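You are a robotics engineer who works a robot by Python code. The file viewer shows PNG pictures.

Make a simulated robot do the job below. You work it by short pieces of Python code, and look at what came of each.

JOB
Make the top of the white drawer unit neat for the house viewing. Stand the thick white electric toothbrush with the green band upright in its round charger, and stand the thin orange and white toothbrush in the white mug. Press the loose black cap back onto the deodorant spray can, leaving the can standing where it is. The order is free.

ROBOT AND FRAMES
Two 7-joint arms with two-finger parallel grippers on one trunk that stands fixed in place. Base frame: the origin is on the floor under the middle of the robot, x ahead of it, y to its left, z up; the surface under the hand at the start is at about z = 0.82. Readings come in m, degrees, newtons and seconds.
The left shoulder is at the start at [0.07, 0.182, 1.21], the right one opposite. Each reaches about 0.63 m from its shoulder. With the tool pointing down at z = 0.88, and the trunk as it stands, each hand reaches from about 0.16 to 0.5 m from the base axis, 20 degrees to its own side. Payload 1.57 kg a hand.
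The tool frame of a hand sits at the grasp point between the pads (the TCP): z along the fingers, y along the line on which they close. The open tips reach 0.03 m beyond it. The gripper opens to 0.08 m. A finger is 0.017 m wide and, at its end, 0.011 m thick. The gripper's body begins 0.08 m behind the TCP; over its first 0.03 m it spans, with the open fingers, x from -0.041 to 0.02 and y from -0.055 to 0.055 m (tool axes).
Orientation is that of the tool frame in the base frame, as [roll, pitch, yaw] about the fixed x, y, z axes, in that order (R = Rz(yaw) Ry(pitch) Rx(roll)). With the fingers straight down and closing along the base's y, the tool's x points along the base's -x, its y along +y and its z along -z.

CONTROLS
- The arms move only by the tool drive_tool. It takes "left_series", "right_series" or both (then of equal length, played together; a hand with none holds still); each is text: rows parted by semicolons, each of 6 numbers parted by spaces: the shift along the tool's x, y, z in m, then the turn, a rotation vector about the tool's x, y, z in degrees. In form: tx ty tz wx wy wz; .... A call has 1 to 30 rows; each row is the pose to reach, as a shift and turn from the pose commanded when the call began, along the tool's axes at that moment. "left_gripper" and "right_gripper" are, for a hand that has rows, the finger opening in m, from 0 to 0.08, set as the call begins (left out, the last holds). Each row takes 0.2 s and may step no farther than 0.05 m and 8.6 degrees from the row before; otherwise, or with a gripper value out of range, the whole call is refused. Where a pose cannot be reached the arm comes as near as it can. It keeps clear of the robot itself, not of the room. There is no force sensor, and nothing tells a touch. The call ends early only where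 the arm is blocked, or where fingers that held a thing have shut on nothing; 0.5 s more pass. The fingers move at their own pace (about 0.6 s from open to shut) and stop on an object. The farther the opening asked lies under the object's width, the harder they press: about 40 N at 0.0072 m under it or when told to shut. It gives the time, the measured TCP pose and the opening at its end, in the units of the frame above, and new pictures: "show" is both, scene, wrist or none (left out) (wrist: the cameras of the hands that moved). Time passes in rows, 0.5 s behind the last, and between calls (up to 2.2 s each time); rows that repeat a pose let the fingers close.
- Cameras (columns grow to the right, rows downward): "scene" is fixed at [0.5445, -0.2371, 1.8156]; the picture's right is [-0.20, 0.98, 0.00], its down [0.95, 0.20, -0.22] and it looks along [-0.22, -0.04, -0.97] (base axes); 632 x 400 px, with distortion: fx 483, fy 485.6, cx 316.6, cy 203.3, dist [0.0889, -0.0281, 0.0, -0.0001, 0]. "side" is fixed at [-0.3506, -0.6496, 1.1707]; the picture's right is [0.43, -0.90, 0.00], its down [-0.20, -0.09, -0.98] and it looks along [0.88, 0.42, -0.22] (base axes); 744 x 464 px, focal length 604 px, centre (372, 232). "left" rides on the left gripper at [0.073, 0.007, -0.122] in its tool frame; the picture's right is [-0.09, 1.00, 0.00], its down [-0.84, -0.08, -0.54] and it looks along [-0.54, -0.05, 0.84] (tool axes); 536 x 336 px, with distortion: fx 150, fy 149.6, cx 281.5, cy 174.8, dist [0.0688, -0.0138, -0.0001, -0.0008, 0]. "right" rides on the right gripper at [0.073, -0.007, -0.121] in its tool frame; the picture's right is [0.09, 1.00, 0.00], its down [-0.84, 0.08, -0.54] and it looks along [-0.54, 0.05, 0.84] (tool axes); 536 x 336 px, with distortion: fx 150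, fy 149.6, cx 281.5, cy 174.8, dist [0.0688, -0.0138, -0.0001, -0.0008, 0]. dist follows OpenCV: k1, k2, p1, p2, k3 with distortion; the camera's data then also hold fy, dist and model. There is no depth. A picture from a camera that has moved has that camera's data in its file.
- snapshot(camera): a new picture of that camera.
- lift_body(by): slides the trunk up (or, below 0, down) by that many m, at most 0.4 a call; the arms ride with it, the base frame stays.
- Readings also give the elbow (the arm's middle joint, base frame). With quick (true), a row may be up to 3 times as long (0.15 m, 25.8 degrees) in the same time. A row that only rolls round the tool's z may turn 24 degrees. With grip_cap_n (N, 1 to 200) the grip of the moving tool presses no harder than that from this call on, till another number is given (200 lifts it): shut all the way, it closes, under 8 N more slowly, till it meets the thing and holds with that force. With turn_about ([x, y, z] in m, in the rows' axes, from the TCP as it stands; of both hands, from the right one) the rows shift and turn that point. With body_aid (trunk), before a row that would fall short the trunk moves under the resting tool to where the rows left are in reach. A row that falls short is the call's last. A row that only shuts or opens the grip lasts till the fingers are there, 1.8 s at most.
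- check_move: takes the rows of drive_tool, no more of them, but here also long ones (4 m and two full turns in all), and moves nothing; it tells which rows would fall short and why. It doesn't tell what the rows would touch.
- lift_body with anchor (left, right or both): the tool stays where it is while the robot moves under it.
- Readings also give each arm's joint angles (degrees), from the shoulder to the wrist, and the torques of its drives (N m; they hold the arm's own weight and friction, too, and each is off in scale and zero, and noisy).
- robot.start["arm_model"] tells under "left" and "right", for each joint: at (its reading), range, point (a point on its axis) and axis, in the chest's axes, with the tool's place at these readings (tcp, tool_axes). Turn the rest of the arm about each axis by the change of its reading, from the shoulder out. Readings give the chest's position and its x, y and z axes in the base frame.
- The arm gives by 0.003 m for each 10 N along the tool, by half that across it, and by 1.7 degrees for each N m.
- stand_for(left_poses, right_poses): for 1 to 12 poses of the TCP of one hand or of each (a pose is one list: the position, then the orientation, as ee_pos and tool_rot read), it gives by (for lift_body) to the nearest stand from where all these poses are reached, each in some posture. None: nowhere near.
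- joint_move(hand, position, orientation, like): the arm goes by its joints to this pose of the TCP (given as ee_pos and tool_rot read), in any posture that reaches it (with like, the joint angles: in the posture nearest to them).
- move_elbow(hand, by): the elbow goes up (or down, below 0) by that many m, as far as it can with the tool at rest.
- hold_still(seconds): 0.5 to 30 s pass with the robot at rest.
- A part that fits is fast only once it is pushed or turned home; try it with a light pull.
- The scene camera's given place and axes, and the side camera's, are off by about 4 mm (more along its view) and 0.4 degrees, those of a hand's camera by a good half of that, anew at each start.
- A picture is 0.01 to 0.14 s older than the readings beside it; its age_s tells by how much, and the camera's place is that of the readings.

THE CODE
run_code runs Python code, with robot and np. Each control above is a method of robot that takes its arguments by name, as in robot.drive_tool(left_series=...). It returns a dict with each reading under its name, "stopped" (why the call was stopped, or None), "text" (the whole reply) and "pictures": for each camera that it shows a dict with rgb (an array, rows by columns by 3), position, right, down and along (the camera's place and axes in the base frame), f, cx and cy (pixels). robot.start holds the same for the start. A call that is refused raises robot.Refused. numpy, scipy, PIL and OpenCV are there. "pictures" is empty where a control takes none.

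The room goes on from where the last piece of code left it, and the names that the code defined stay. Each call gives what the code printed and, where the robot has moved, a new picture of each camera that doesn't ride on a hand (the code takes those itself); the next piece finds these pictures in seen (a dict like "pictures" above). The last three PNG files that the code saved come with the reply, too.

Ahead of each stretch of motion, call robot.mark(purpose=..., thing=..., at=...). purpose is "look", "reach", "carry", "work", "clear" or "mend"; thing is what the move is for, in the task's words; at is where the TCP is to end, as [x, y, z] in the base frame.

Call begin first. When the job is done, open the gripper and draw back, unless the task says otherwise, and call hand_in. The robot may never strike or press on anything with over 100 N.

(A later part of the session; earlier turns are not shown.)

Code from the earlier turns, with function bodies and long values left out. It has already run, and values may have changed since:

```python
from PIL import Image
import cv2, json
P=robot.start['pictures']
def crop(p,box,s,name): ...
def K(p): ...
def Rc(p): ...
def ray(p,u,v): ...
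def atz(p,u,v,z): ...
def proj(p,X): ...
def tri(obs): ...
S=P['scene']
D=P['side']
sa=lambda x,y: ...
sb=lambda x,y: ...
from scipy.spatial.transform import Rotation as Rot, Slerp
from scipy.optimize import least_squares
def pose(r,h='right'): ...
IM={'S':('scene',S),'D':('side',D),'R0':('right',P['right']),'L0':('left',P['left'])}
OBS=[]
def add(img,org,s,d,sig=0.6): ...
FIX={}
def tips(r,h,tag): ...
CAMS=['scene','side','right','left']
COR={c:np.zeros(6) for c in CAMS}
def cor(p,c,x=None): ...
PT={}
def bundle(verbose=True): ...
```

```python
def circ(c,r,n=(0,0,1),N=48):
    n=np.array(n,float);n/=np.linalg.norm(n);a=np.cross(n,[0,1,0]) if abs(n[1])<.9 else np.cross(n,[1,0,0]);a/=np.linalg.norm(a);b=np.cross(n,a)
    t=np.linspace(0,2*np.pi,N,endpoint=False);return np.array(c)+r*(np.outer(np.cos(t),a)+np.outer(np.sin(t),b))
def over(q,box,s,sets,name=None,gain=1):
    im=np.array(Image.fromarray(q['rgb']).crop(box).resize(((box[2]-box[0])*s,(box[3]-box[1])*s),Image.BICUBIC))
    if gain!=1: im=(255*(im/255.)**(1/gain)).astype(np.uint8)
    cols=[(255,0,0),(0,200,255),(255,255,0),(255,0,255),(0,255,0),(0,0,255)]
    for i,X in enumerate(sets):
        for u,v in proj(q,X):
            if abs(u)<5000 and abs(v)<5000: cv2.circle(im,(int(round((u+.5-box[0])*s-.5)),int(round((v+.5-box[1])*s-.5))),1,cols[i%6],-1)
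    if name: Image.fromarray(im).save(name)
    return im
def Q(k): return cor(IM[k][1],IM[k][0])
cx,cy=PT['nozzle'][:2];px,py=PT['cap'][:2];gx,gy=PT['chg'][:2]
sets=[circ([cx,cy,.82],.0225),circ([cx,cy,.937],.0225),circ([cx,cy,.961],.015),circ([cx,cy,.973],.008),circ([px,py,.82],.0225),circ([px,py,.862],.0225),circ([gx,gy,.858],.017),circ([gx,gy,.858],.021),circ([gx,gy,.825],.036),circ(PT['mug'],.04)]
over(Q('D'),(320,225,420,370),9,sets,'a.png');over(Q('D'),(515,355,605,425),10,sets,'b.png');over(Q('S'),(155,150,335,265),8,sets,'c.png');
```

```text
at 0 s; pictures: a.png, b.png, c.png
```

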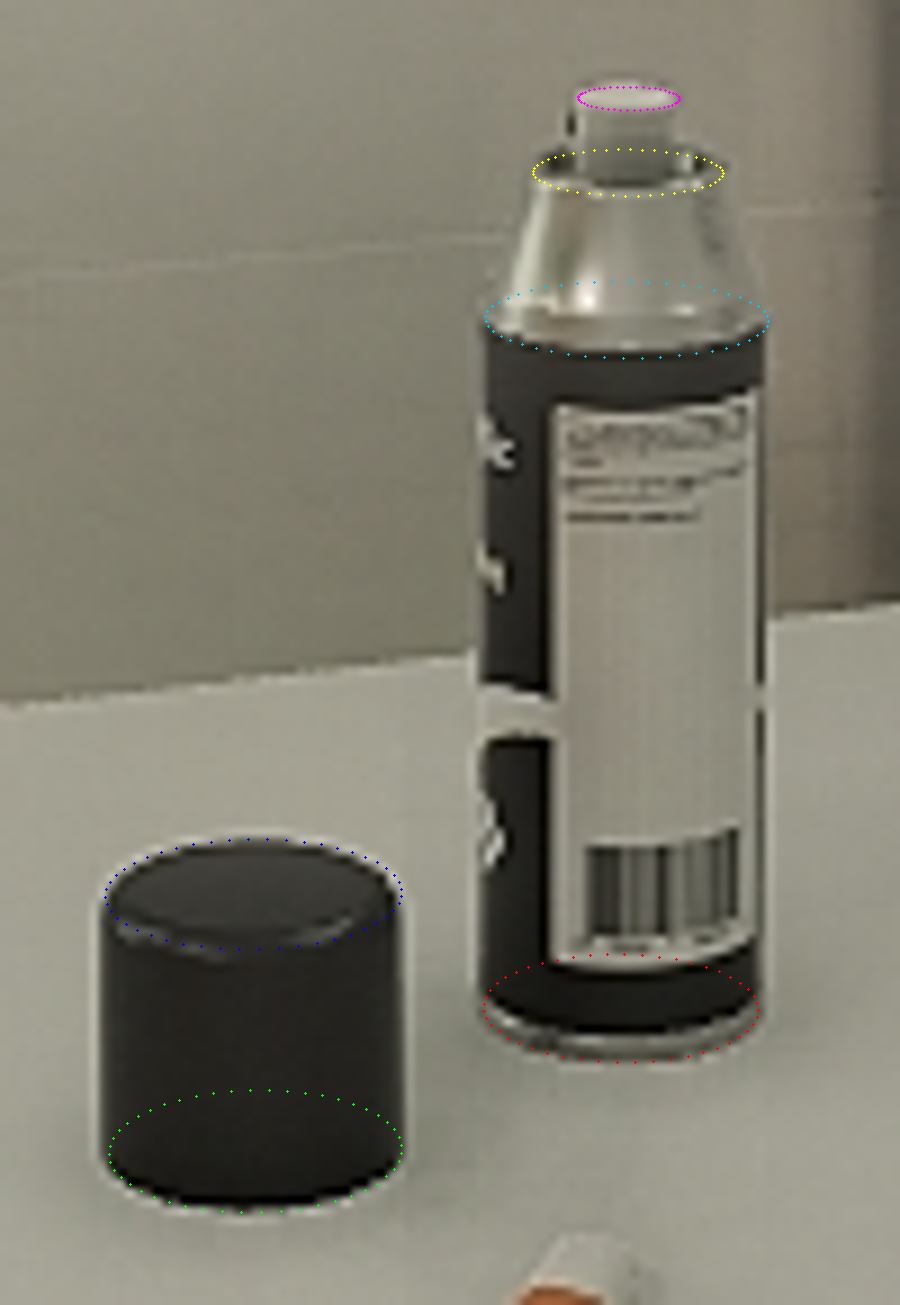

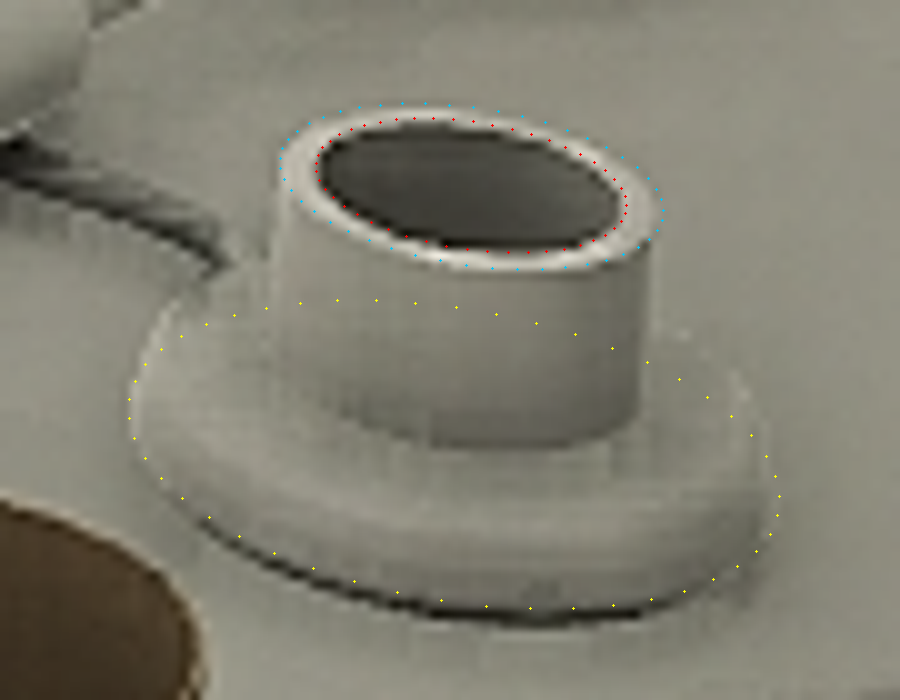

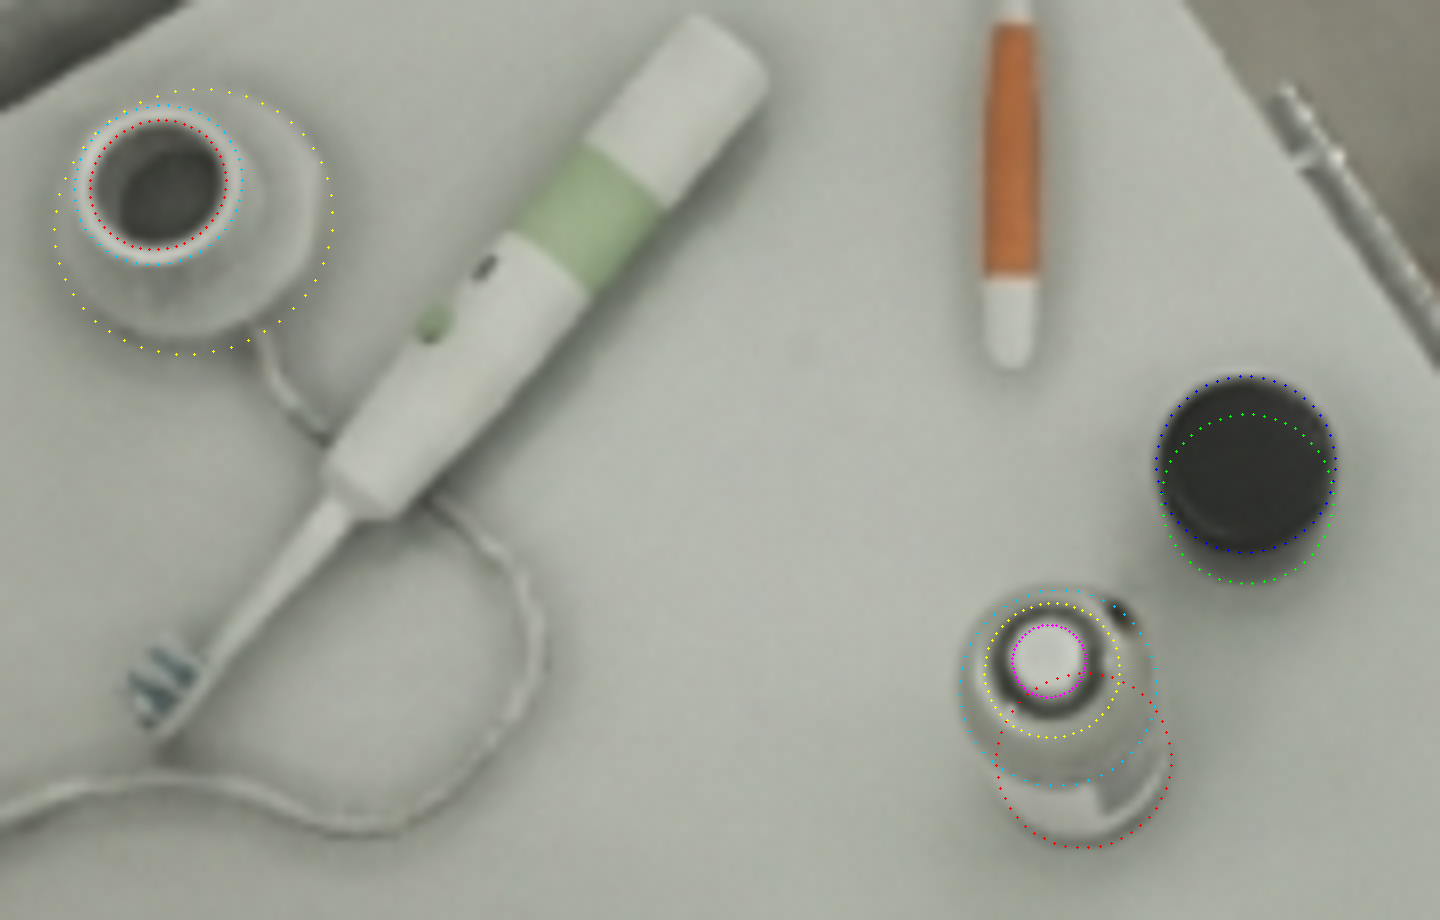

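```python
def boxpts(p,R,xs,ys,zs,n=12):
    out=[]
    for t in np.linspace(0,1,n):
        for a in (0,1):
            for b in (0,1):
                out+= [[xs[0]+t*(xs[1]-xs[0]),ys[a],zs[b]],[xs[a],ys[0]+t*(ys[1]-ys[0]),zs[b]],[xs[a],ys[b],zs[0]+t*(zs[1]-zs[0])]]
    return p+np.array(out)@R.T
sets=[]
for h in('right','left'):
    p,R=pose(robot.start,h)
    sets+=[boxpts(p,R,(-.041,.02),(-.055,.055),(-.08,-.11)),circ(p+R@[0,0,-.15],.035),circ(p+R@[.073,.007 if h=='left' else -.007,-.122],.015)]
over(Q('S'),(255,0,385,135),7,sets,'a.png');over(Q('S'),(455,90,632,255),6,sets,'b.png')
AM=robot.start['arm_model']['right']
q0=np.array(AM['at']);RNG=np.array(AM['range']);AX=np.array(AM['axis']);AX/=np.linalg.norm(AX,axis=1)[:,None];AP=np.array(AM['point'])
CH=np.array(robot.start['chest position']);CA=np.array(robot.start['chest axes']).T
def fk(q,cz=CH[2]):
    R=np.eye(3);t=np.zeros(3);pts=[]
    for i in range(7):
        pts.append(R@AP[i]+t)
        Ri=cv2.Rodrigues(AX[i]*np.radians(q[i]-q0[i]))[0]
        t=R@(AP[i]-Ri@AP[i])+t;R=R@Ri
    c=np.array([CH[0],CH[1],cz])
    return c+CA@(R@np.array(AM['tcp'])+t),CA@R@np.array(AM['tool_axes']).T,c+np.array(pts)@CA.T
def ik(p,R,qs,cz=CH[2],w=1e-4):
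    def f(q):
        a,b,_=fk(q,cz)
        m=np.minimum(q-RNG[:,0],RNG[:,1]-q)
        return np.concatenate([(a-p)*10,Rot.from_matrix(b@R.T).as_rotvec()*2,w*(q-qs),4e-4*np.maximum(0,20-m)])
    s=least_squares(f,np.clip(qs,RNG[:,0]+.1,RNG[:,1]-.1),bounds=(RNG[:,0],RNG[:,1]))
    return s.x,np.linalg.norm(s.fun[:6])/10
def dirv(az,el=0): az,el=np.radians([az,el]);return np.array([np.cos(az)*np.cos(el),np.sin(az)*np.cos(el),np.sin(el)])
def Rzx(z,x):
    z=np.array(z,float);z/=np.linalg.norm(z);x=np.array(x,float);x=x-z*(x@z);x/=np.linalg.norm(x);return np.array([x,np.cross(z,x),z]).T
print(fk(q0)[0],fk(q0)[2][3])
DN=np.array([0,0,-1.])
def tcp(g,R,d): return np.array(g)-R[:,2]*d
for cz in (1.21,1.13,1.08):
    print('cz',cz);q=q0
    Re=Rzx(dirv(154,-82),dirv(154));Ru=Rzx(dirv(-45,-8),DN);Ro=Rzx(dirv(11,-65),dirv(191));Rm=Rzx(dirv(-3,-12),-DN)
    for n,p,R in [('cap',[.338,-.285,.863],Rzx(DN,dirv(170))),('can+',[.413,-.313,1.04],Rzx(DN,dirv(170))),('can',[.413,-.313,.98],Rzx(DN,dirv(170))),('e+',tcp([.307,-.47,.9],Re,.018),Re),('e',tcp([.307,-.47,.835],Re,.018),Re),('emid',[.31,-.5,.96],Rzx(dirv(-35,-50),DN)),('chg+',tcp([.32,-.571,.95],Ru,.018),Ru),('chg',tcp([.32,-.571,.9],Ru,.018),Ru),('o',tcp([.215,-.373,.826],Ro,.025),Ro),('omid',[.45,-.4,1.05],Rzx(dirv(0,-35),dirv(90))),('mug+',tcp([.595,-.424,1.04],Rm,.025),Rm),('mug',tcp([.595,-.424,.93],Rm,.025),Rm)]:
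        q,e=ik(np.array(p),R,q,cz);print(n,q.round(0),round(e,4),fk(q,cz)[2][3].round(2))
```

```text
[ 0.2538 -0.2873  1.1552] [ 0.0932 -0.3857  1.2896]
cz 1.21
cap [ -66.  147.    4.   98.  -54.   19. -148.] 0.0082 [ 0.25 -0.3   1.26]
can+ [ -54.  136.   34.   71.  -56.   74. -161.] 0.0 [ 0.22 -0.33  1.29]
can [ -63.  136.   33.   72.  -57.   64. -160.] 0.0 [ 0.23 -0.33  1.27]
e+ [ -66.  112.   25.   62.  -61.   63. -172.] 0.0198 [ 0.16 -0.38  1.23]
e [ -66.  116.    7.   71.  -51.   41. -172.] 0.0447 [ 0.17 -0.38  1.23]
emid [  26.  109.  -70.  107. -147.   23.  -90.] 0.0 [ 0.05 -0.4   1.26]
chg+ [ 152.  147. -141.   81. -164.    1. -152.] 0.0295 [ 0.   -0.31  1.05]
chg [ 157.  147. -147.   69. -147.   -8. -170.] 0.0311 [ 0.02 -0.31  1.04]
o [  63.  107. -127.  111. -135.    5. -155.] 0.0 [ 0.02 -0.4   1.22]
omid [  91.   94. -101.  101. -105.   26.  -74.] 0.0 [ 0.08 -0.4   1.21]
mug+ [  76.   62. -105.   56.  -98.  -15.   17.] 0.0 [ 0.19 -0.37  1.17]
mug [  55.   37. -110.   12. -107.  -33.   42.] 0.014 [ 0.22 -0.3   1.1 ]
cz 1.13
cap [ -52.  127.   20.  105.  -74.   50. -138.] 0.0 [ 0.19 -0.35  1.2 ]
can+ [ -51.  136.   50.   61.  -62.   94. -162.] 0.0 [ 0.21 -0.32  1.22]
can [ -55.  133.   44.   69.  -62.   82. -159.] 0.0 [ 0.21 -0.33  1.21]
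e+ [ -66.  106.   53.   58.  -77.   89. -172.] 0.0091 [ 0.15 -0.39  1.15]
e [ -66.  110.   30.   61.  -64.   68. -172.] 0.0164 [ 0.16 -0.38  1.15]
emid [ -48.   60.   65.  112. -123.   74. -151.] 0.0 [ 0.01 -0.38  1.06]
chg+ [ -22.   22.   52.  107. -164.   26. -165.] 0.0 [ 0.01 -0.28  0.94]
chg [ -19.   18.   48.   96. -164.   13. -169.] 0.0 [ 0.02 -0.27  0.93]
o [ -66.   47.   50.  136. -125.   69. -172.] 0.0496 [-0.05 -0.35  1.06]
omid [-46.  86.  60. 101. -98.  49. -81.] 0.0 [ 0.08 -0.4   1.12]
mug+ [-62. 120.  29.  67. -80. -15.  18.] 0.0 [ 0.18 -0.37  1.17]
mug [-66. 135.  -0.  73. -51. -37.  14.] 0.0418 [ 0.22 -0.34  1.17]
cz 1.08
cap [ -46.  119.   30.  107.  -75.   67. -138.] 0.0 [ 0.17 -0.37  1.15]
can+ [ -50.  142.   54.   47.  -62.  105. -167.] 0.0001 [ 0.22 -0.3   1.19]
can [ -53.  134.   53.   63.  -64.   94. -160.] 0.0 [ 0.21 -0.33  1.17]
e+ [ -66.  106.   69.   56.  -86.  102. -172.] 0.0092 [ 0.15 -0.39  1.11]
e [ -66.  107.   48.   58.  -75.   84. -172.] 0.0099 [ 0.15 -0.39  1.1 ]
emid [ -47.   65.   75.  111. -118.   84. -152.] 0.0 [ 0.02 -0.39  1.03]
chg+ [ -24.   28.   56.  115. -162.   37. -160.] 0.0 [ 0.01 -0.3   0.91]
chg [ -22.   22.   52.  107. -164.   26. -165.] 0.0 [ 0.01 -0.28  0.89]
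o [ -66.   47.   68.  142. -110.   82. -172.] 0.0495 [-0.05 -0.36  1.02]
omid [-47.  90.  71.  96. -94.  59. -82.] 0.0 [ 0.09 -0.4   1.09]
mug+ [-60. 114.  46.  68. -38.   2. -35.] 0.0 [ 0.17 -0.38  1.12]
mug [-66. 136.   0.  67. -57. -37.  22.] 0.0118 [ 0.22 -0.34  1.12]
at 0 s; pictures: a.png, b.png
```

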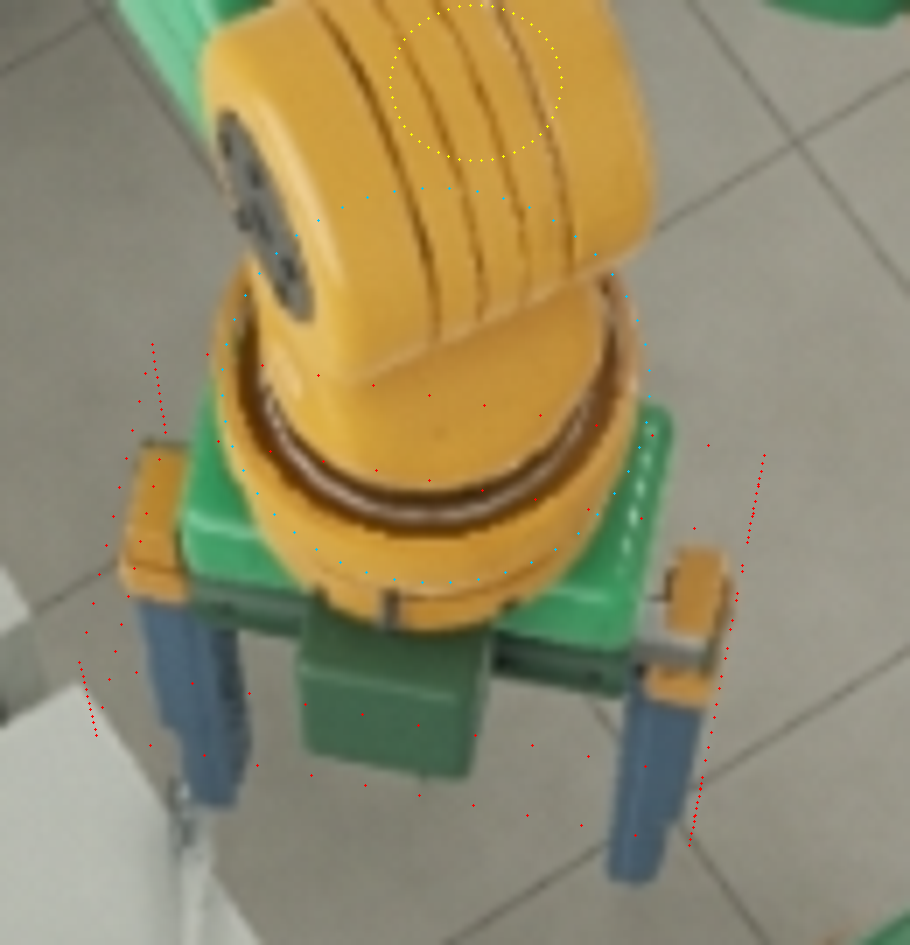

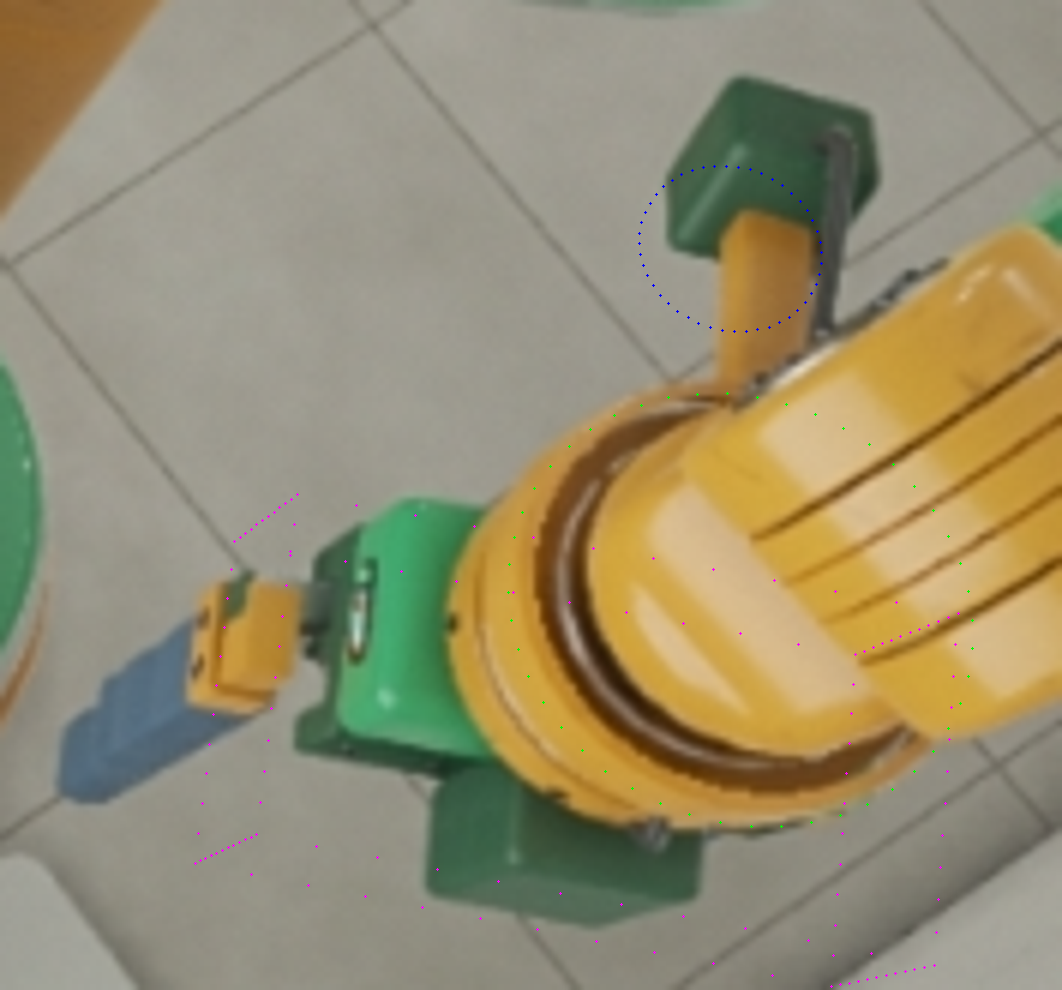

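```python
def ikm(p,R,qs,cz=CH[2]):
    def f(q):
        a,b,_=fk(q,cz)
        m=np.minimum(q-RNG[:,0],RNG[:,1]-q)
        return np.concatenate([(a-p)*10,Rot.from_matrix(b@R.T).as_rotvec()*2,2e-5*(q-qs),1.5e-4*np.maximum(0,40-m)])
    s=least_squares(f,np.clip(qs,RNG[:,0]+.1,RNG[:,1]-.1),bounds=(RNG[:,0],RNG[:,1]),max_nfev=150)
    return s.x,np.linalg.norm(s.fun[:6])/10
for cz in (1.21,1.12):
  for qs in ([70,55,-80,90,-80,60,-110],[70,55,-80,90,100,-60,70]):
    print('cz',cz,qs);q=np.array(qs,float)
    for n,p,R in [('cap+',[.338,-.285,.95],Rzx(DN,dirv(170))),('cap',[.338,-.285,.863],Rzx(DN,dirv(170))),('can+',[.413,-.313,1.04],Rzx(DN,dirv(170))),('can',[.413,-.313,.98],Rzx(DN,dirv(170))),('e+',tcp([.307,-.47,.9],Re,.018),Re),('e',tcp([.307,-.47,.835],Re,.018),Re),('emid',[.31,-.5,.96],Rzx(dirv(-35,-50),DN)),('chg+',tcp([.32,-.571,.95],Ru,.018),Ru),('chg',tcp([.32,-.571,.9],Ru,.018),Ru),('o',tcp([.215,-.373,.826],Ro,.025),Ro),('omid',[.45,-.4,1.05],Rzx(dirv(0,-35),dirv(90))),('mug+',tcp([.595,-.424,1.04],Rm,.025),Rm),('mug',tcp([.595,-.424,.93],Rm,.025),Rm)]:
        q,e=ikm(np.array(p),R,q,cz);print(n,q.round(0),round(e,4),fk(q,cz)[2][3].round(2))
```

```text
cz 1.21 [70, 55, -80, 90, -80, 60, -110]
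cap+ [  92.   70. -105.  105.  -93.   77. -134.] 0.0 [ 0.17 -0.38  1.21]
cap [  76.   63. -107.   95. -100.   61. -135.] 0.0 [ 0.18 -0.37  1.17]
can+ [ 109.   53. -110.   71.  -78.   89. -155.] 0.0 [ 0.21 -0.35  1.25]
can [  97.   54. -108.   72.  -82.   80. -154.] 0.0 [ 0.22 -0.35  1.22]
e+ [  65.   72.  -78.   54.  -90.   82. -172.] 0.0117 [ 0.15 -0.38  1.18]
e [  52.   66.  -75.   48.  -90.   71. -172.] 0.0203 [ 0.16 -0.37  1.15]
emid [  81.  109. -108.  107. -133.   35. -120.] 0.0 [ 0.02 -0.4   1.21]
chg+ [ 152.  147. -141.   81. -164.    1. -152.] 0.0295 [ 0.   -0.31  1.05]
chg [ 156.  147. -147.   69. -147.   -8. -170.] 0.0311 [ 0.02 -0.31  1.04]
o [  61.  106. -126.  111. -142.    5. -147.] 0.0 [ 0.03 -0.4   1.22]
omid [  89.   94.  -99.  101. -105.   26.  -74.] 0.0 [ 0.08 -0.4   1.21]
mug+ [  75.   62. -104.   56.  -99.  -15.   17.] 0.0 [ 0.19 -0.37  1.17]
mug [  54.   37. -105.   12. -112.  -32.   42.] 0.014 [ 0.22 -0.3   1.1 ]
cz 1.21 [70, 55, -80, 90, 100, -60, 70]
cap+ [  92.   70. -105.  106.   87.  -77.   46.] 0.0 [ 0.17 -0.38  1.21]
cap [  76.   63. -107.   95.   80.  -61.   45.] 0.0 [ 0.18 -0.37  1.17]
can+ [ 109.   53. -112.   71.  103.  -88.   25.] 0.0 [ 0.21 -0.35  1.25]
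can [  98.   54. -109.   72.   98.  -80.   26.] 0.0 [ 0.22 -0.35  1.22]
e+ [  81.   66. -108.   40.  108.  -79.   -2.] 0.0 [ 0.18 -0.37  1.19]
e [  63.   50. -107.   12.  122.  -73.  -16.] 0.0037 [ 0.21 -0.34  1.13]
emid [ 63.  64.   3.   2.  48. -68. -43.] 0.1034 [ 0.17 -0.38  1.19]
chg+ [  15.   40.   80.    2.  127.  -58. -152.] 0.067 [ 0.11 -0.34  1.06]
chg [  15.   36.   84.    2.  126.  -54. -157.] 0.0387 [ 0.12 -0.33  1.05]
o [  12.   54.   45.    2.   59.  -83. -106.] 0.1051 [ 0.11 -0.37  1.1 ]
omid [ 83.  49.  55.   2.  -0. -75.  22.] 0.0867 [ 0.2  -0.36  1.21]
mug+ [ 67.  36.  90.   2.  19. -41.  76.] 0.0241 [ 0.22 -0.33  1.15]
mug [ 54.  25. 100.  12.  31. -40.  59.] 0.014 [ 0.22 -0.3   1.1 ]
cz 1.12 [70, 55, -80, 90, -80, 60, -110]
cap+ [ 116.   70. -111.  106.  -81.   91. -136.] 0.0 [ 0.16 -0.38  1.15]
cap [  95.   70. -108.  106.  -92.   77. -134.] 0.0 [ 0.17 -0.38  1.12]
can+ [ 122.   46. -113.   58.  -72.  102. -160.] 0.0 [ 0.22 -0.33  1.2 ]
can [ 114.   52. -112.   68.  -76.   93. -156.] 0.0 [ 0.21 -0.34  1.17]
e+ [  92.   75.  -92.   56.  -90.   98. -172.] 0.0078 [ 0.15 -0.39  1.12]
e [  71.   74.  -80.   55.  -90.   87. -172.] 0.0097 [ 0.15 -0.39  1.1 ]
emid [  72.  116.  -79.  112. -111.   50. -137.] 0.0 [ 0.   -0.39  1.15]
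chg+ [ 146.  147. -129.  107. -164.   26. -149.] 0.0154 [-0.01 -0.32  0.97]
chg [ 148.  147. -135.   94. -164.   13. -150.] 0.0251 [-0.01 -0.31  0.96]
o [  16.  126.  -83.  127. -135.   -5. -142.] 0.0 [ 0.04 -0.37  1.23]
omid [ 16. 107. -19. 100. -81.  31. -82.] 0.0 [ 0.08 -0.39  1.18]
mug+ [  44.   57.  -19.   67. -111.   29.  -13.] 0.0 [ 0.17 -0.36  1.04]
mug [ 34.  40.  -3.  51. -90.  23. -58.] 0.0 [ 0.18 -0.32  0.99]
cz 1.12 [70, 55, -80, 90, 100, -60, 70]
cap+ [ 116.   70. -111.  106.   99.  -91.   44.] 0.0 [ 0.16 -0.38  1.15]
cap [  95.   70. -108.  106.   88.  -77.   46.] 0.0 [ 0.17 -0.38  1.12]
can+ [ 123.   46. -116.   59.  110. -101.   20.] 0.0 [ 0.22 -0.32  1.2 ]
can [ 115.   52. -114.   68.  106.  -92.   24.] 0.0 [ 0.21 -0.34  1.18]
e+ [ 104.   71. -111.   49.   99.  -95.    2.] 0.0 [ 0.16 -0.38  1.13]
e [  88.   69. -109.   45.  105.  -83.    0.] 0.0 [ 0.17 -0.38  1.11]
emid [ 96. 115. -93. 112.  65. -60.  38.] 0.0 [-0.   -0.39  1.11]
chg+ [  65.  108. -113.  109.  -37.  -56.  142.] 0.0 [ 0.02 -0.4   1.13]
chg [  47.   95. -110.   98.  -39.  -67.  156.] 0.0 [ 0.07 -0.4   1.11]
o [ 29. 126. -89. 127. -52.   6. 132.] 0.0 [ 0.02 -0.37  1.22]
omid [ 40.  97. -32. 100.  88. -43. 100.] 0.0 [ 0.08 -0.4   1.14]
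mug+ [ 46.  29.  25.  67.  44. -54. 142.] 0.0 [ 0.22 -0.3   1.01]
mug [ 39.  24.  32.  51.  60. -41. 114.] 0.0 [ 0.21 -0.28  0.98]
at 0 s; pictures: none, as the robot has not moved
```

```python
CMD=list(pose(robot.start));LAST=robot.start
def rows(poses,base=None):
    p0,R0=base or CMD
    return '; '.join(' '.join('%.5f'%v for v in np.concatenate([R0.T@(np.array(p)-p0),np.degrees(Rot.from_matrix(R0.T@R).as_rotvec())])) for p,R in poses)
Rcap=Rzx(DN,dirv(125))
Re=Rzx(dirv(154,-88),dirv(-26));Ru=Rzx(dirv(-35,-2),-DN)
seq=[([.338,-.285,.95],Rcap),([.338,-.285,.863],Rcap),([.338,-.285,1.03],Rcap),([.413,-.313,1.03],Rcap),([.413,-.313,.975],Rcap),([.413,-.313,1.04],Rcap),
(tcp([.215,-.373,.92],Ro,.025),Ro),(tcp([.215,-.373,.826],Ro,.025),Ro),(tcp([.215,-.373,.92],Ro,.025),Ro),([.42,-.42,1.05],Rzx(dirv(0,-35),dirv(90))),(tcp([.595,-.424,1.04],Rm,.025),Rm),(tcp([.595,-.424,.93],Rm,.025),Rm)]
r=robot.check_move(right_series=rows(seq));print(r['text']);print(r.keys())
```

```text
right hand would fall short: row 2, 11, 12 (row 2: joint 1, 2 at its end (1 is at the shoulder); short by 0.01 m and 0.0 degrees; the last pose is in reach with the trunk moved by -0.15 m; with body_aid the robot looks for a place from which the rows are in reach)
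dict_keys(['stopped', 'text', 'right hand would fall short', 'pictures'])
at 0 s; pictures: scene, side
```

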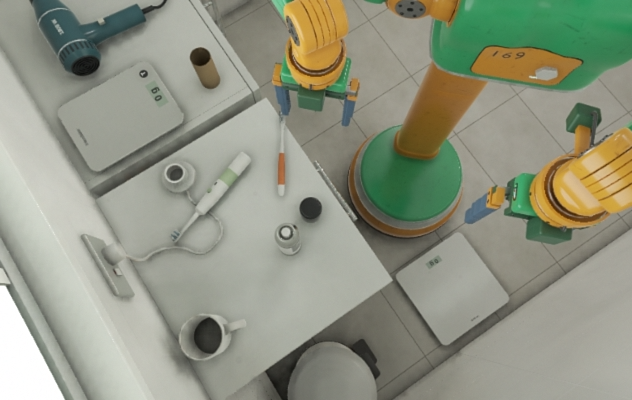

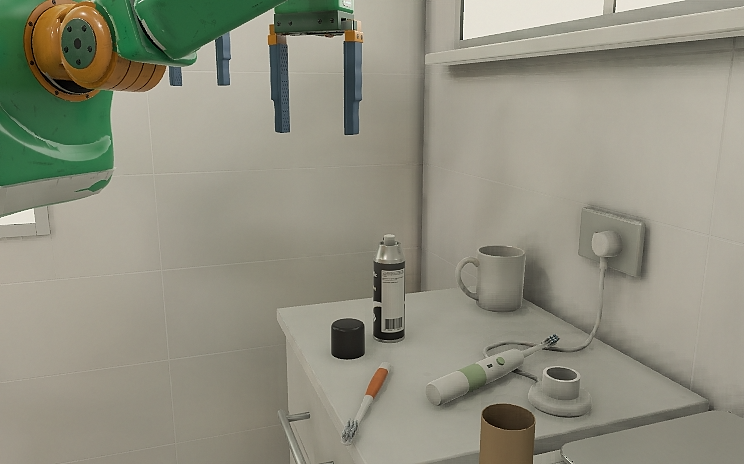

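```python
q1,e=ik(np.array([.338,-.285,1.04]),Rcap,np.array([100,70,-100,105,-85,88,-90.]));print(q1,e)
for t in np.linspace(0,1,9):
    p,R,pts=fk(q0+(q1-q0)*t);print(p.round(3),R[:,2].round(2),pts[3].round(2))
Ro=Rzx(dirv(11,-70),dirv(191));Rm=Rzx(dirv(-3,-8),-DN)
seq=[([.338,-.285,.95],Rcap),([.338,-.285,.863],Rcap),([.338,-.285,1.03],Rcap),([.413,-.313,1.03],Rcap),([.413,-.313,.975],Rcap),([.413,-.313,1.04],Rcap),
(tcp([.215,-.373,.92],Ro,.025),Ro),(tcp([.215,-.373,.826],Ro,.025),Ro),(tcp([.215,-.373,.92],Ro,.025),Ro),([.42,-.42,1.05],Rzx(dirv(0,-35),dirv(90))),(tcp([.595,-.424,1.04],Rm,.025),Rm),(tcp([.595,-.424,.93],Rm,.025),Rm),
([.45,-.43,.98],Rzx(dirv(-10,-40),dirv(-10))),(tcp([.307,-.47,.9],Re,.018),Re),(tcp([.307,-.47,.835],Re,.018),Re),([.31,-.5,.96],Rzx(dirv(-30,-50),-DN)),(tcp([.32,-.571,.95],Ru,.018),Ru),(tcp([.32,-.571,.9],Ru,.018),Ru)]
for cz in (1.12,1.09):
    q=q1;print(cz)
    for p,R in seq:
        q,e=ikm(np.array(p),R,q,cz);print(np.round(p,2),q.round(0),round(e,4),fk(q,cz)[2][3].round(2))
def eul(R): return list(Rot.from_matrix(R).as_euler('xyz',degrees=True))
print(robot.stand_for(right_poses=[list(map(float,list(seq[i][0])+eul(seq[i][1]))) for i in (1,3,7,10,11,13,14,16,17)])['text'])
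```

```text
[104.9725  70.9929 -97.6562 106.0261 -83.5405  94.9145 -90.0129] 2.713861447452087e-07
[ 0.254 -0.287  1.155] [ 0. -0. -1.] [ 0.09 -0.39  1.29]
[ 0.257 -0.303  1.139] [ 0.02  0.07 -1.  ] [ 0.08 -0.39  1.27]
[ 0.262 -0.31   1.119] [ 0.03  0.14 -0.99] [ 0.08 -0.4   1.25]
[ 0.271 -0.309  1.098] [ 0.03  0.2  -0.98] [ 0.08 -0.4   1.23]
[ 0.283 -0.301  1.079] [ 0.03  0.23 -0.97] [ 0.09 -0.4   1.22]
[ 0.297 -0.29   1.062] [ 0.01  0.24 -0.97] [ 0.11 -0.4   1.21]
[ 0.311 -0.281  1.05 ] [-0.    0.2  -0.98] [ 0.13 -0.39  1.21]
[ 0.325 -0.278  1.042] [-0.01  0.12 -0.99] [ 0.15 -0.39  1.21]
[ 0.338 -0.285  1.04 ] [-0.  0. -1.] [ 0.16 -0.38  1.23]
1.12
[ 0.34 -0.28  0.95] [ 116.   70. -111.  106.  -81.   91.  -91.] 0.0 [ 0.16 -0.38  1.15]
[ 0.34 -0.28  0.86] [  95.   70. -108.  106.  -92.   77.  -89.] 0.0 [ 0.17 -0.38  1.12]
[ 0.34 -0.28  1.03] [ 133.   64. -114.   98.  -70.  102.  -93.] 0.0 [ 0.16 -0.37  1.19]
[ 0.41 -0.31  1.03] [ 122.   47. -116.   61.  -71.   99. -115.] 0.0 [ 0.21 -0.33  1.2 ]
[ 0.41 -0.31  0.98] [ 114.   52. -114.   69.  -75.   92. -111.] 0.0 [ 0.21 -0.34  1.17]
[ 0.41 -0.31  1.04] [ 124.   46. -116.   59.  -70.  101. -116.] 0.0 [ 0.22 -0.32  1.2 ]
[ 0.21 -0.37  0.94] [  86.  128.  -80.  140.  -90.   77. -172.] 0.0364 [-0.05 -0.37  1.13]
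[ 0.21 -0.37  0.85] [   2.  128.  -72.  127. -130.   -4. -139.] 0.0 [ 0.07 -0.37  1.24]
[ 0.21 -0.37  0.94] [   6.  147.  -72.  126. -164.  -25. -100.] 0.0203 [ 0.06 -0.32  1.29]
[ 0.42 -0.42  1.05] [  -2.  139.  -39.  102. -132.  -19.   -9.] 0.0 [ 0.09 -0.34  1.27]
[ 0.57 -0.42  1.04] [-58. 125.  16.  68. -70. -26.  17.] 0.0 [ 0.19 -0.36  1.17]
[ 0.57 -0.42  0.93] [-66. 134.  -0.  74. -50. -41.  12.] 0.0431 [ 0.22 -0.34  1.16]
[ 0.45 -0.43  0.98] [-20. 129. -22.  97. -43.  -1.  -4.] 0.0 [ 0.13 -0.36  1.24]
[ 0.31 -0.47  0.92] [-36. 113.   7.  64. -58.  74.   4.] 0.0 [ 0.14 -0.38  1.18]
[ 0.31 -0.47  0.85] [-54. 115.   8.  62. -48.  60.  -1.] 0.0 [ 0.16 -0.38  1.16]
[ 0.31 -0.5   0.96] [  51.  120.  -69.  110. -101.   35.   37.] 0.0 [ 0.01 -0.38  1.18]
[ 0.31 -0.56  0.95] [ 142.  147. -131.   97. -164.    2.   32.] 0.0008 [-0.03 -0.32  0.97]
[ 0.31 -0.56  0.9 ] [ 139.  140. -147.   85. -109.  -18.  -16.] 0.0 [-0.02 -0.33  0.99]
1.09
[ 0.34 -0.28  0.95] [ 123.   68. -113.  104.  -77.   95.  -91.] 0.0 [ 0.16 -0.38  1.14]
[ 0.34 -0.28  0.86] [ 102.   71. -109.  107.  -88.   82.  -90.] 0.0 [ 0.16 -0.38  1.1 ]
[ 0.34 -0.28  1.03] [ 137.   61. -114.   93.  -68.  107.  -95.] 0.0 [ 0.16 -0.36  1.17]
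[ 0.41 -0.31  1.03] [ 126.   43. -117.   53.  -69.  104. -118.] 0.0 [ 0.22 -0.32  1.18]
[ 0.41 -0.31  0.98] [ 119.   49. -115.   65.  -72.   96. -113.] 0.0 [ 0.21 -0.34  1.16]
[ 0.41 -0.31  1.04] [ 126.   41. -117.   50.  -68.  106. -119.] 0.0 [ 0.22 -0.31  1.19]
[ 0.21 -0.37  0.94] [ 136.  123.  -95.  135.  -87.  115. -172.] 0.0311 [ 0.   -0.38  1.02]
[ 0.21 -0.37  0.85] [  -3.  138.  -69.  130. -130.  -13. -135.] 0.0 [ 0.09 -0.34  1.24]
[ 0.21 -0.37  0.94] [   6.  147.  -72.  118. -164.  -37.  -99.] 0.0413 [ 0.06 -0.32  1.26]
[ 0.42 -0.42  1.05] [  -2.  145.  -40.   99. -135.  -25.   -1.] 0.0 [ 0.1  -0.32  1.26]
[ 0.57 -0.42  1.04] [-52. 123.  17.  69. -74. -19.  19.] 0.0 [ 0.18 -0.36  1.15]
[ 0.57 -0.42  0.93] [-66. 135.  -0.  71. -52. -41.  16.] 0.0248 [ 0.22 -0.34  1.13]
[ 0.45 -0.43  0.98] [ -1. 110. -12.  97. -92.  27.  27.] 0.0 [ 0.09 -0.39  1.16]
[ 0.31 -0.47  0.92] [-30. 114.   7.  63. -60.  80.   4.] 0.0 [ 0.14 -0.38  1.16]
[ 0.31 -0.47  0.85] [-45. 113.   8.  64. -55.  67.   3.] 0.0 [ 0.15 -0.38  1.14]
[ 0.31 -0.5   0.96] [ 62. 119. -67. 109. -97.  47.  31.] 0.0 [-0.   -0.38  1.14]
[ 0.31 -0.56  0.95] [  49.  111. -105.  103.  -57.  -57.  -15.] 0.0 [ 0.02 -0.39  1.12]
[ 0.31 -0.56  0.9 ] [  39.   98. -107.   93.  -56.  -67.   -9.] 0.0 [ 0.06 -0.4   1.09]
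by: -0.1
at 0 s; pictures: scene, side
```

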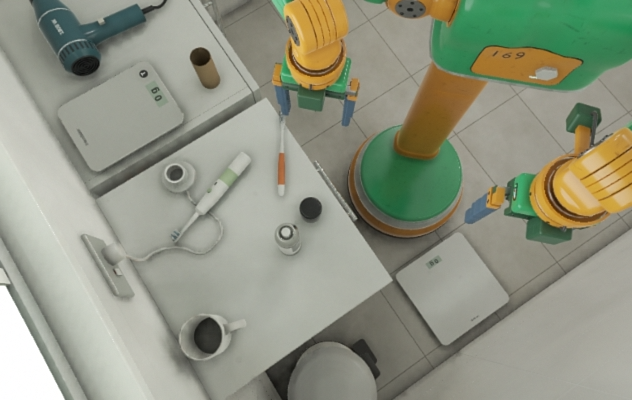

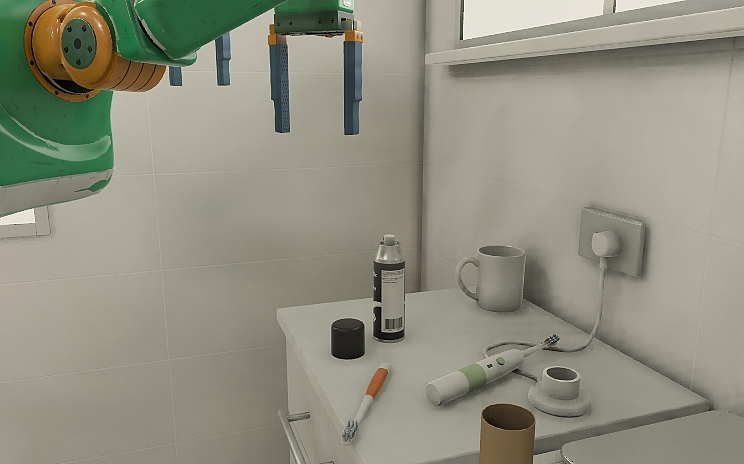

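```python
def show(r):
    global LAST;LAST=r
    print({k:r[k] for k in r if k.startswith('right') or k in('stopped','time','chest position')})
def snap(tag,cams=('right','side','scene')):
    for c in cams:
        r=robot.snapshot(camera=c);IM[{'right':'R','side':'D','scene':'S','left':'L'}[c]+tag]=(c,r['pictures'][c])
q1,e=ik(np.array([.338,-.285,.99]),Rcap,np.array([97,70,-100,105,-88,85,-90.]))
robot.mark(purpose='reach',thing='loose black cap',at=[.338,-.285,.863])
r=robot.joint_move(hand='right',position=[.338,-.285,.99],orientation=[float(v) for v in eul(Rcap)],like=[float(v) for v in q1]);show(r)
CMD=[np.array([.338,-.285,.99]),Rcap];RD={'1':r}
snap('1')
def fingers(r):
    p,R=pose(r);w=r['right_grip_width']/2
    return np.vstack([boxpts(p,R,(-.0085,.0085),(s*w,s*(w+.011)),(0,.03),6) for s in(1,-1)])
msets=[circ([cx,cy,.82],.0225),circ([cx,cy,.937],.0225),circ([cx,cy,.973],.008),circ([px,py,.82],.0225),circ([px,py,.862],.0225),circ([gx,gy,.858],.017)]
over(Q('R1'),(0,0,536,336),3,[fingers(r)]+msets,'a.png');over(Q('D1'),(280,150,440,370),5,[fingers(r)],'b.png');
```

```text
{'stopped': None, 'time': 3.8, 'right_ee_pos': [0.3378, -0.2855, 0.9901], 'right_tool_rot': [-180.0, -0.2, 125.2], 'right_grip_width': 0.08, 'right_joint angles': [91.6, 71.9, -94.1, 107.7, -90.3, 87.3, -89.3], 'right_joint torques': [4.53, -0.42, 3.12, 0.07, 0.01, 0.07, -0.03], 'right_elbow': [0.1578, -0.3832, 1.2088], 'chest position': [0.0031, -0.0028, 1.2092]}
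at 4 s; pictures: scene, side, a.png, b.png
```

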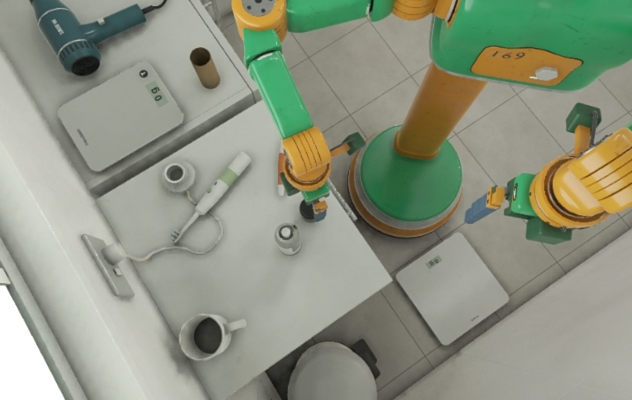

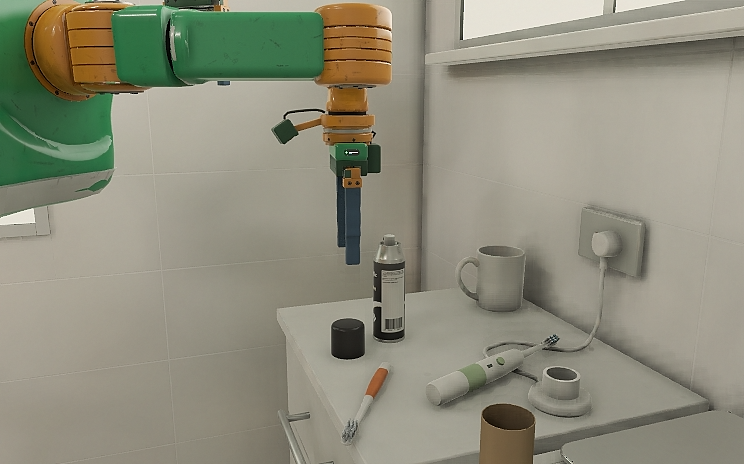

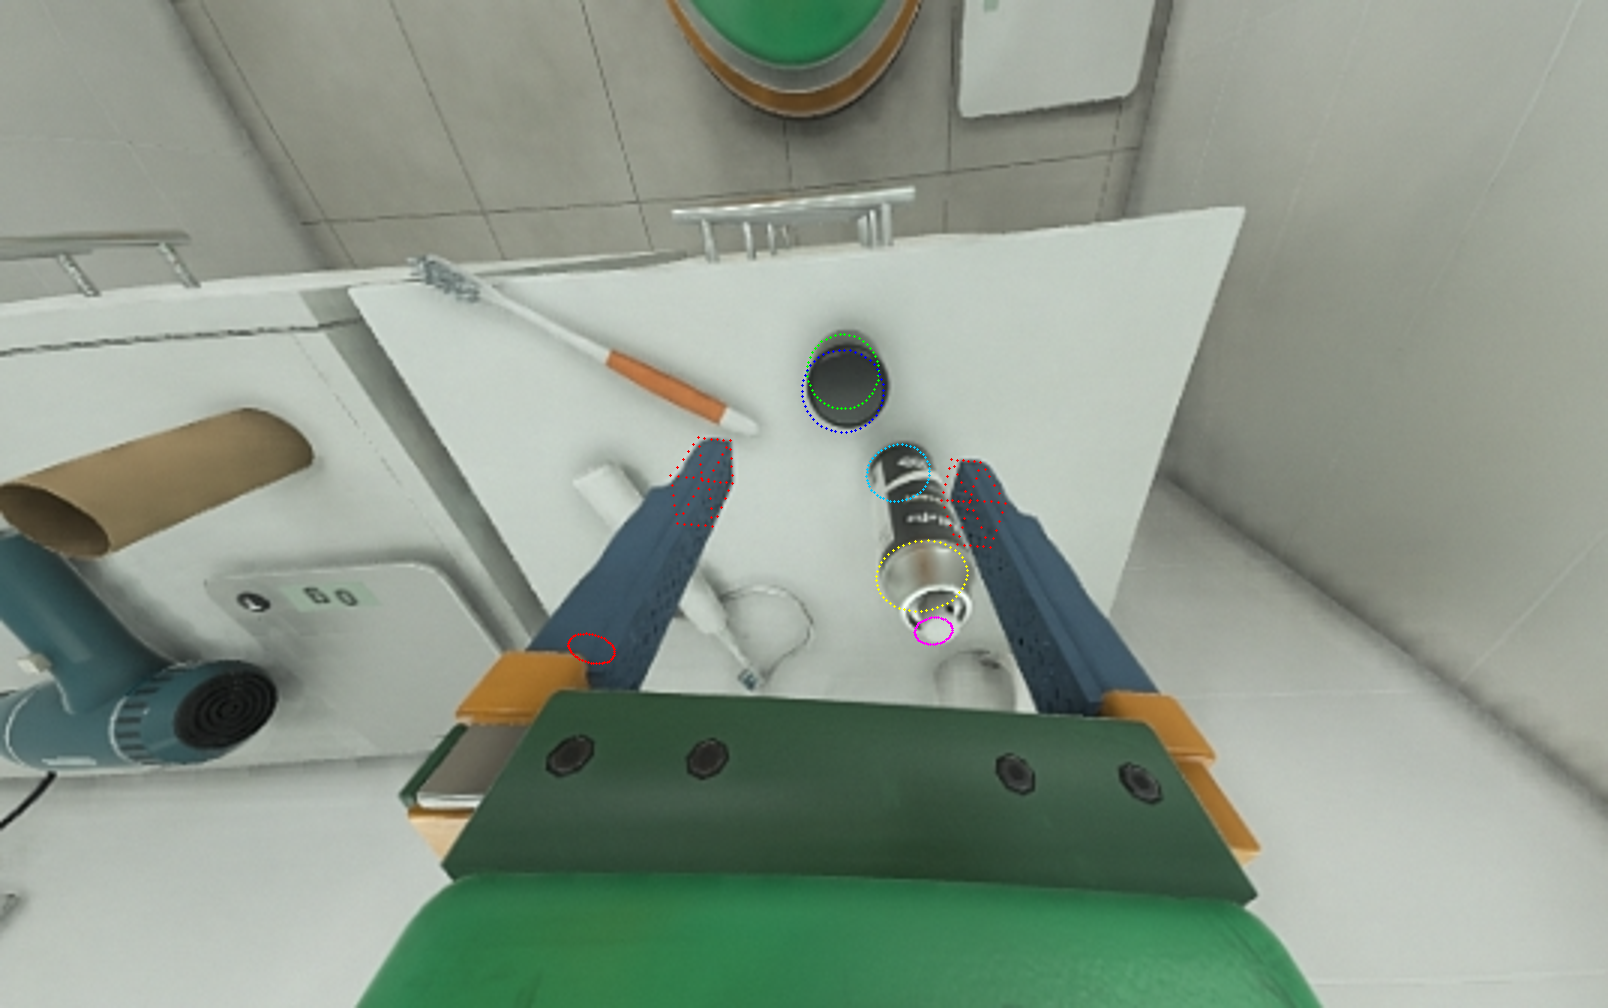

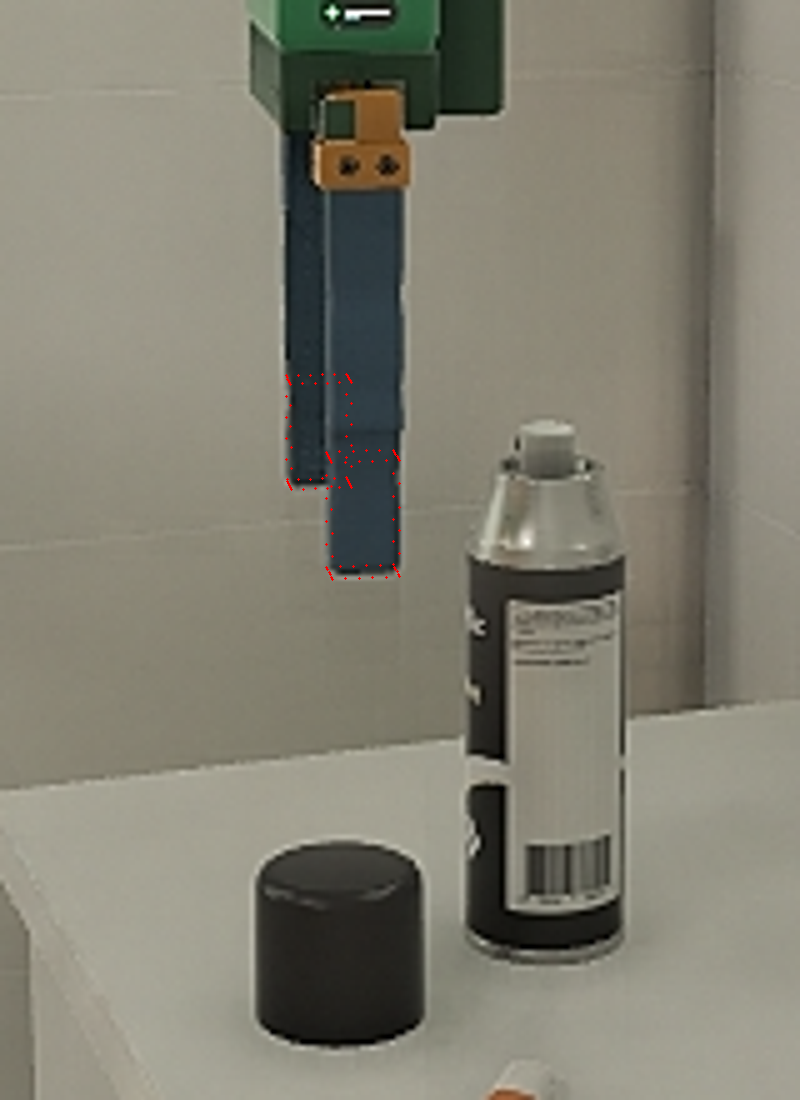

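```python
over(Q('R1'),(190,95,350,235),8,[],'a.png');over(Q('R1'),(100,50,430,150),5,[],'b.png');over(Q('S1'),(260,150,350,260),9,[fingers(RD['1'])],'c.png');
```

```text
at 4 s; pictures: a.png, b.png, c.png
```

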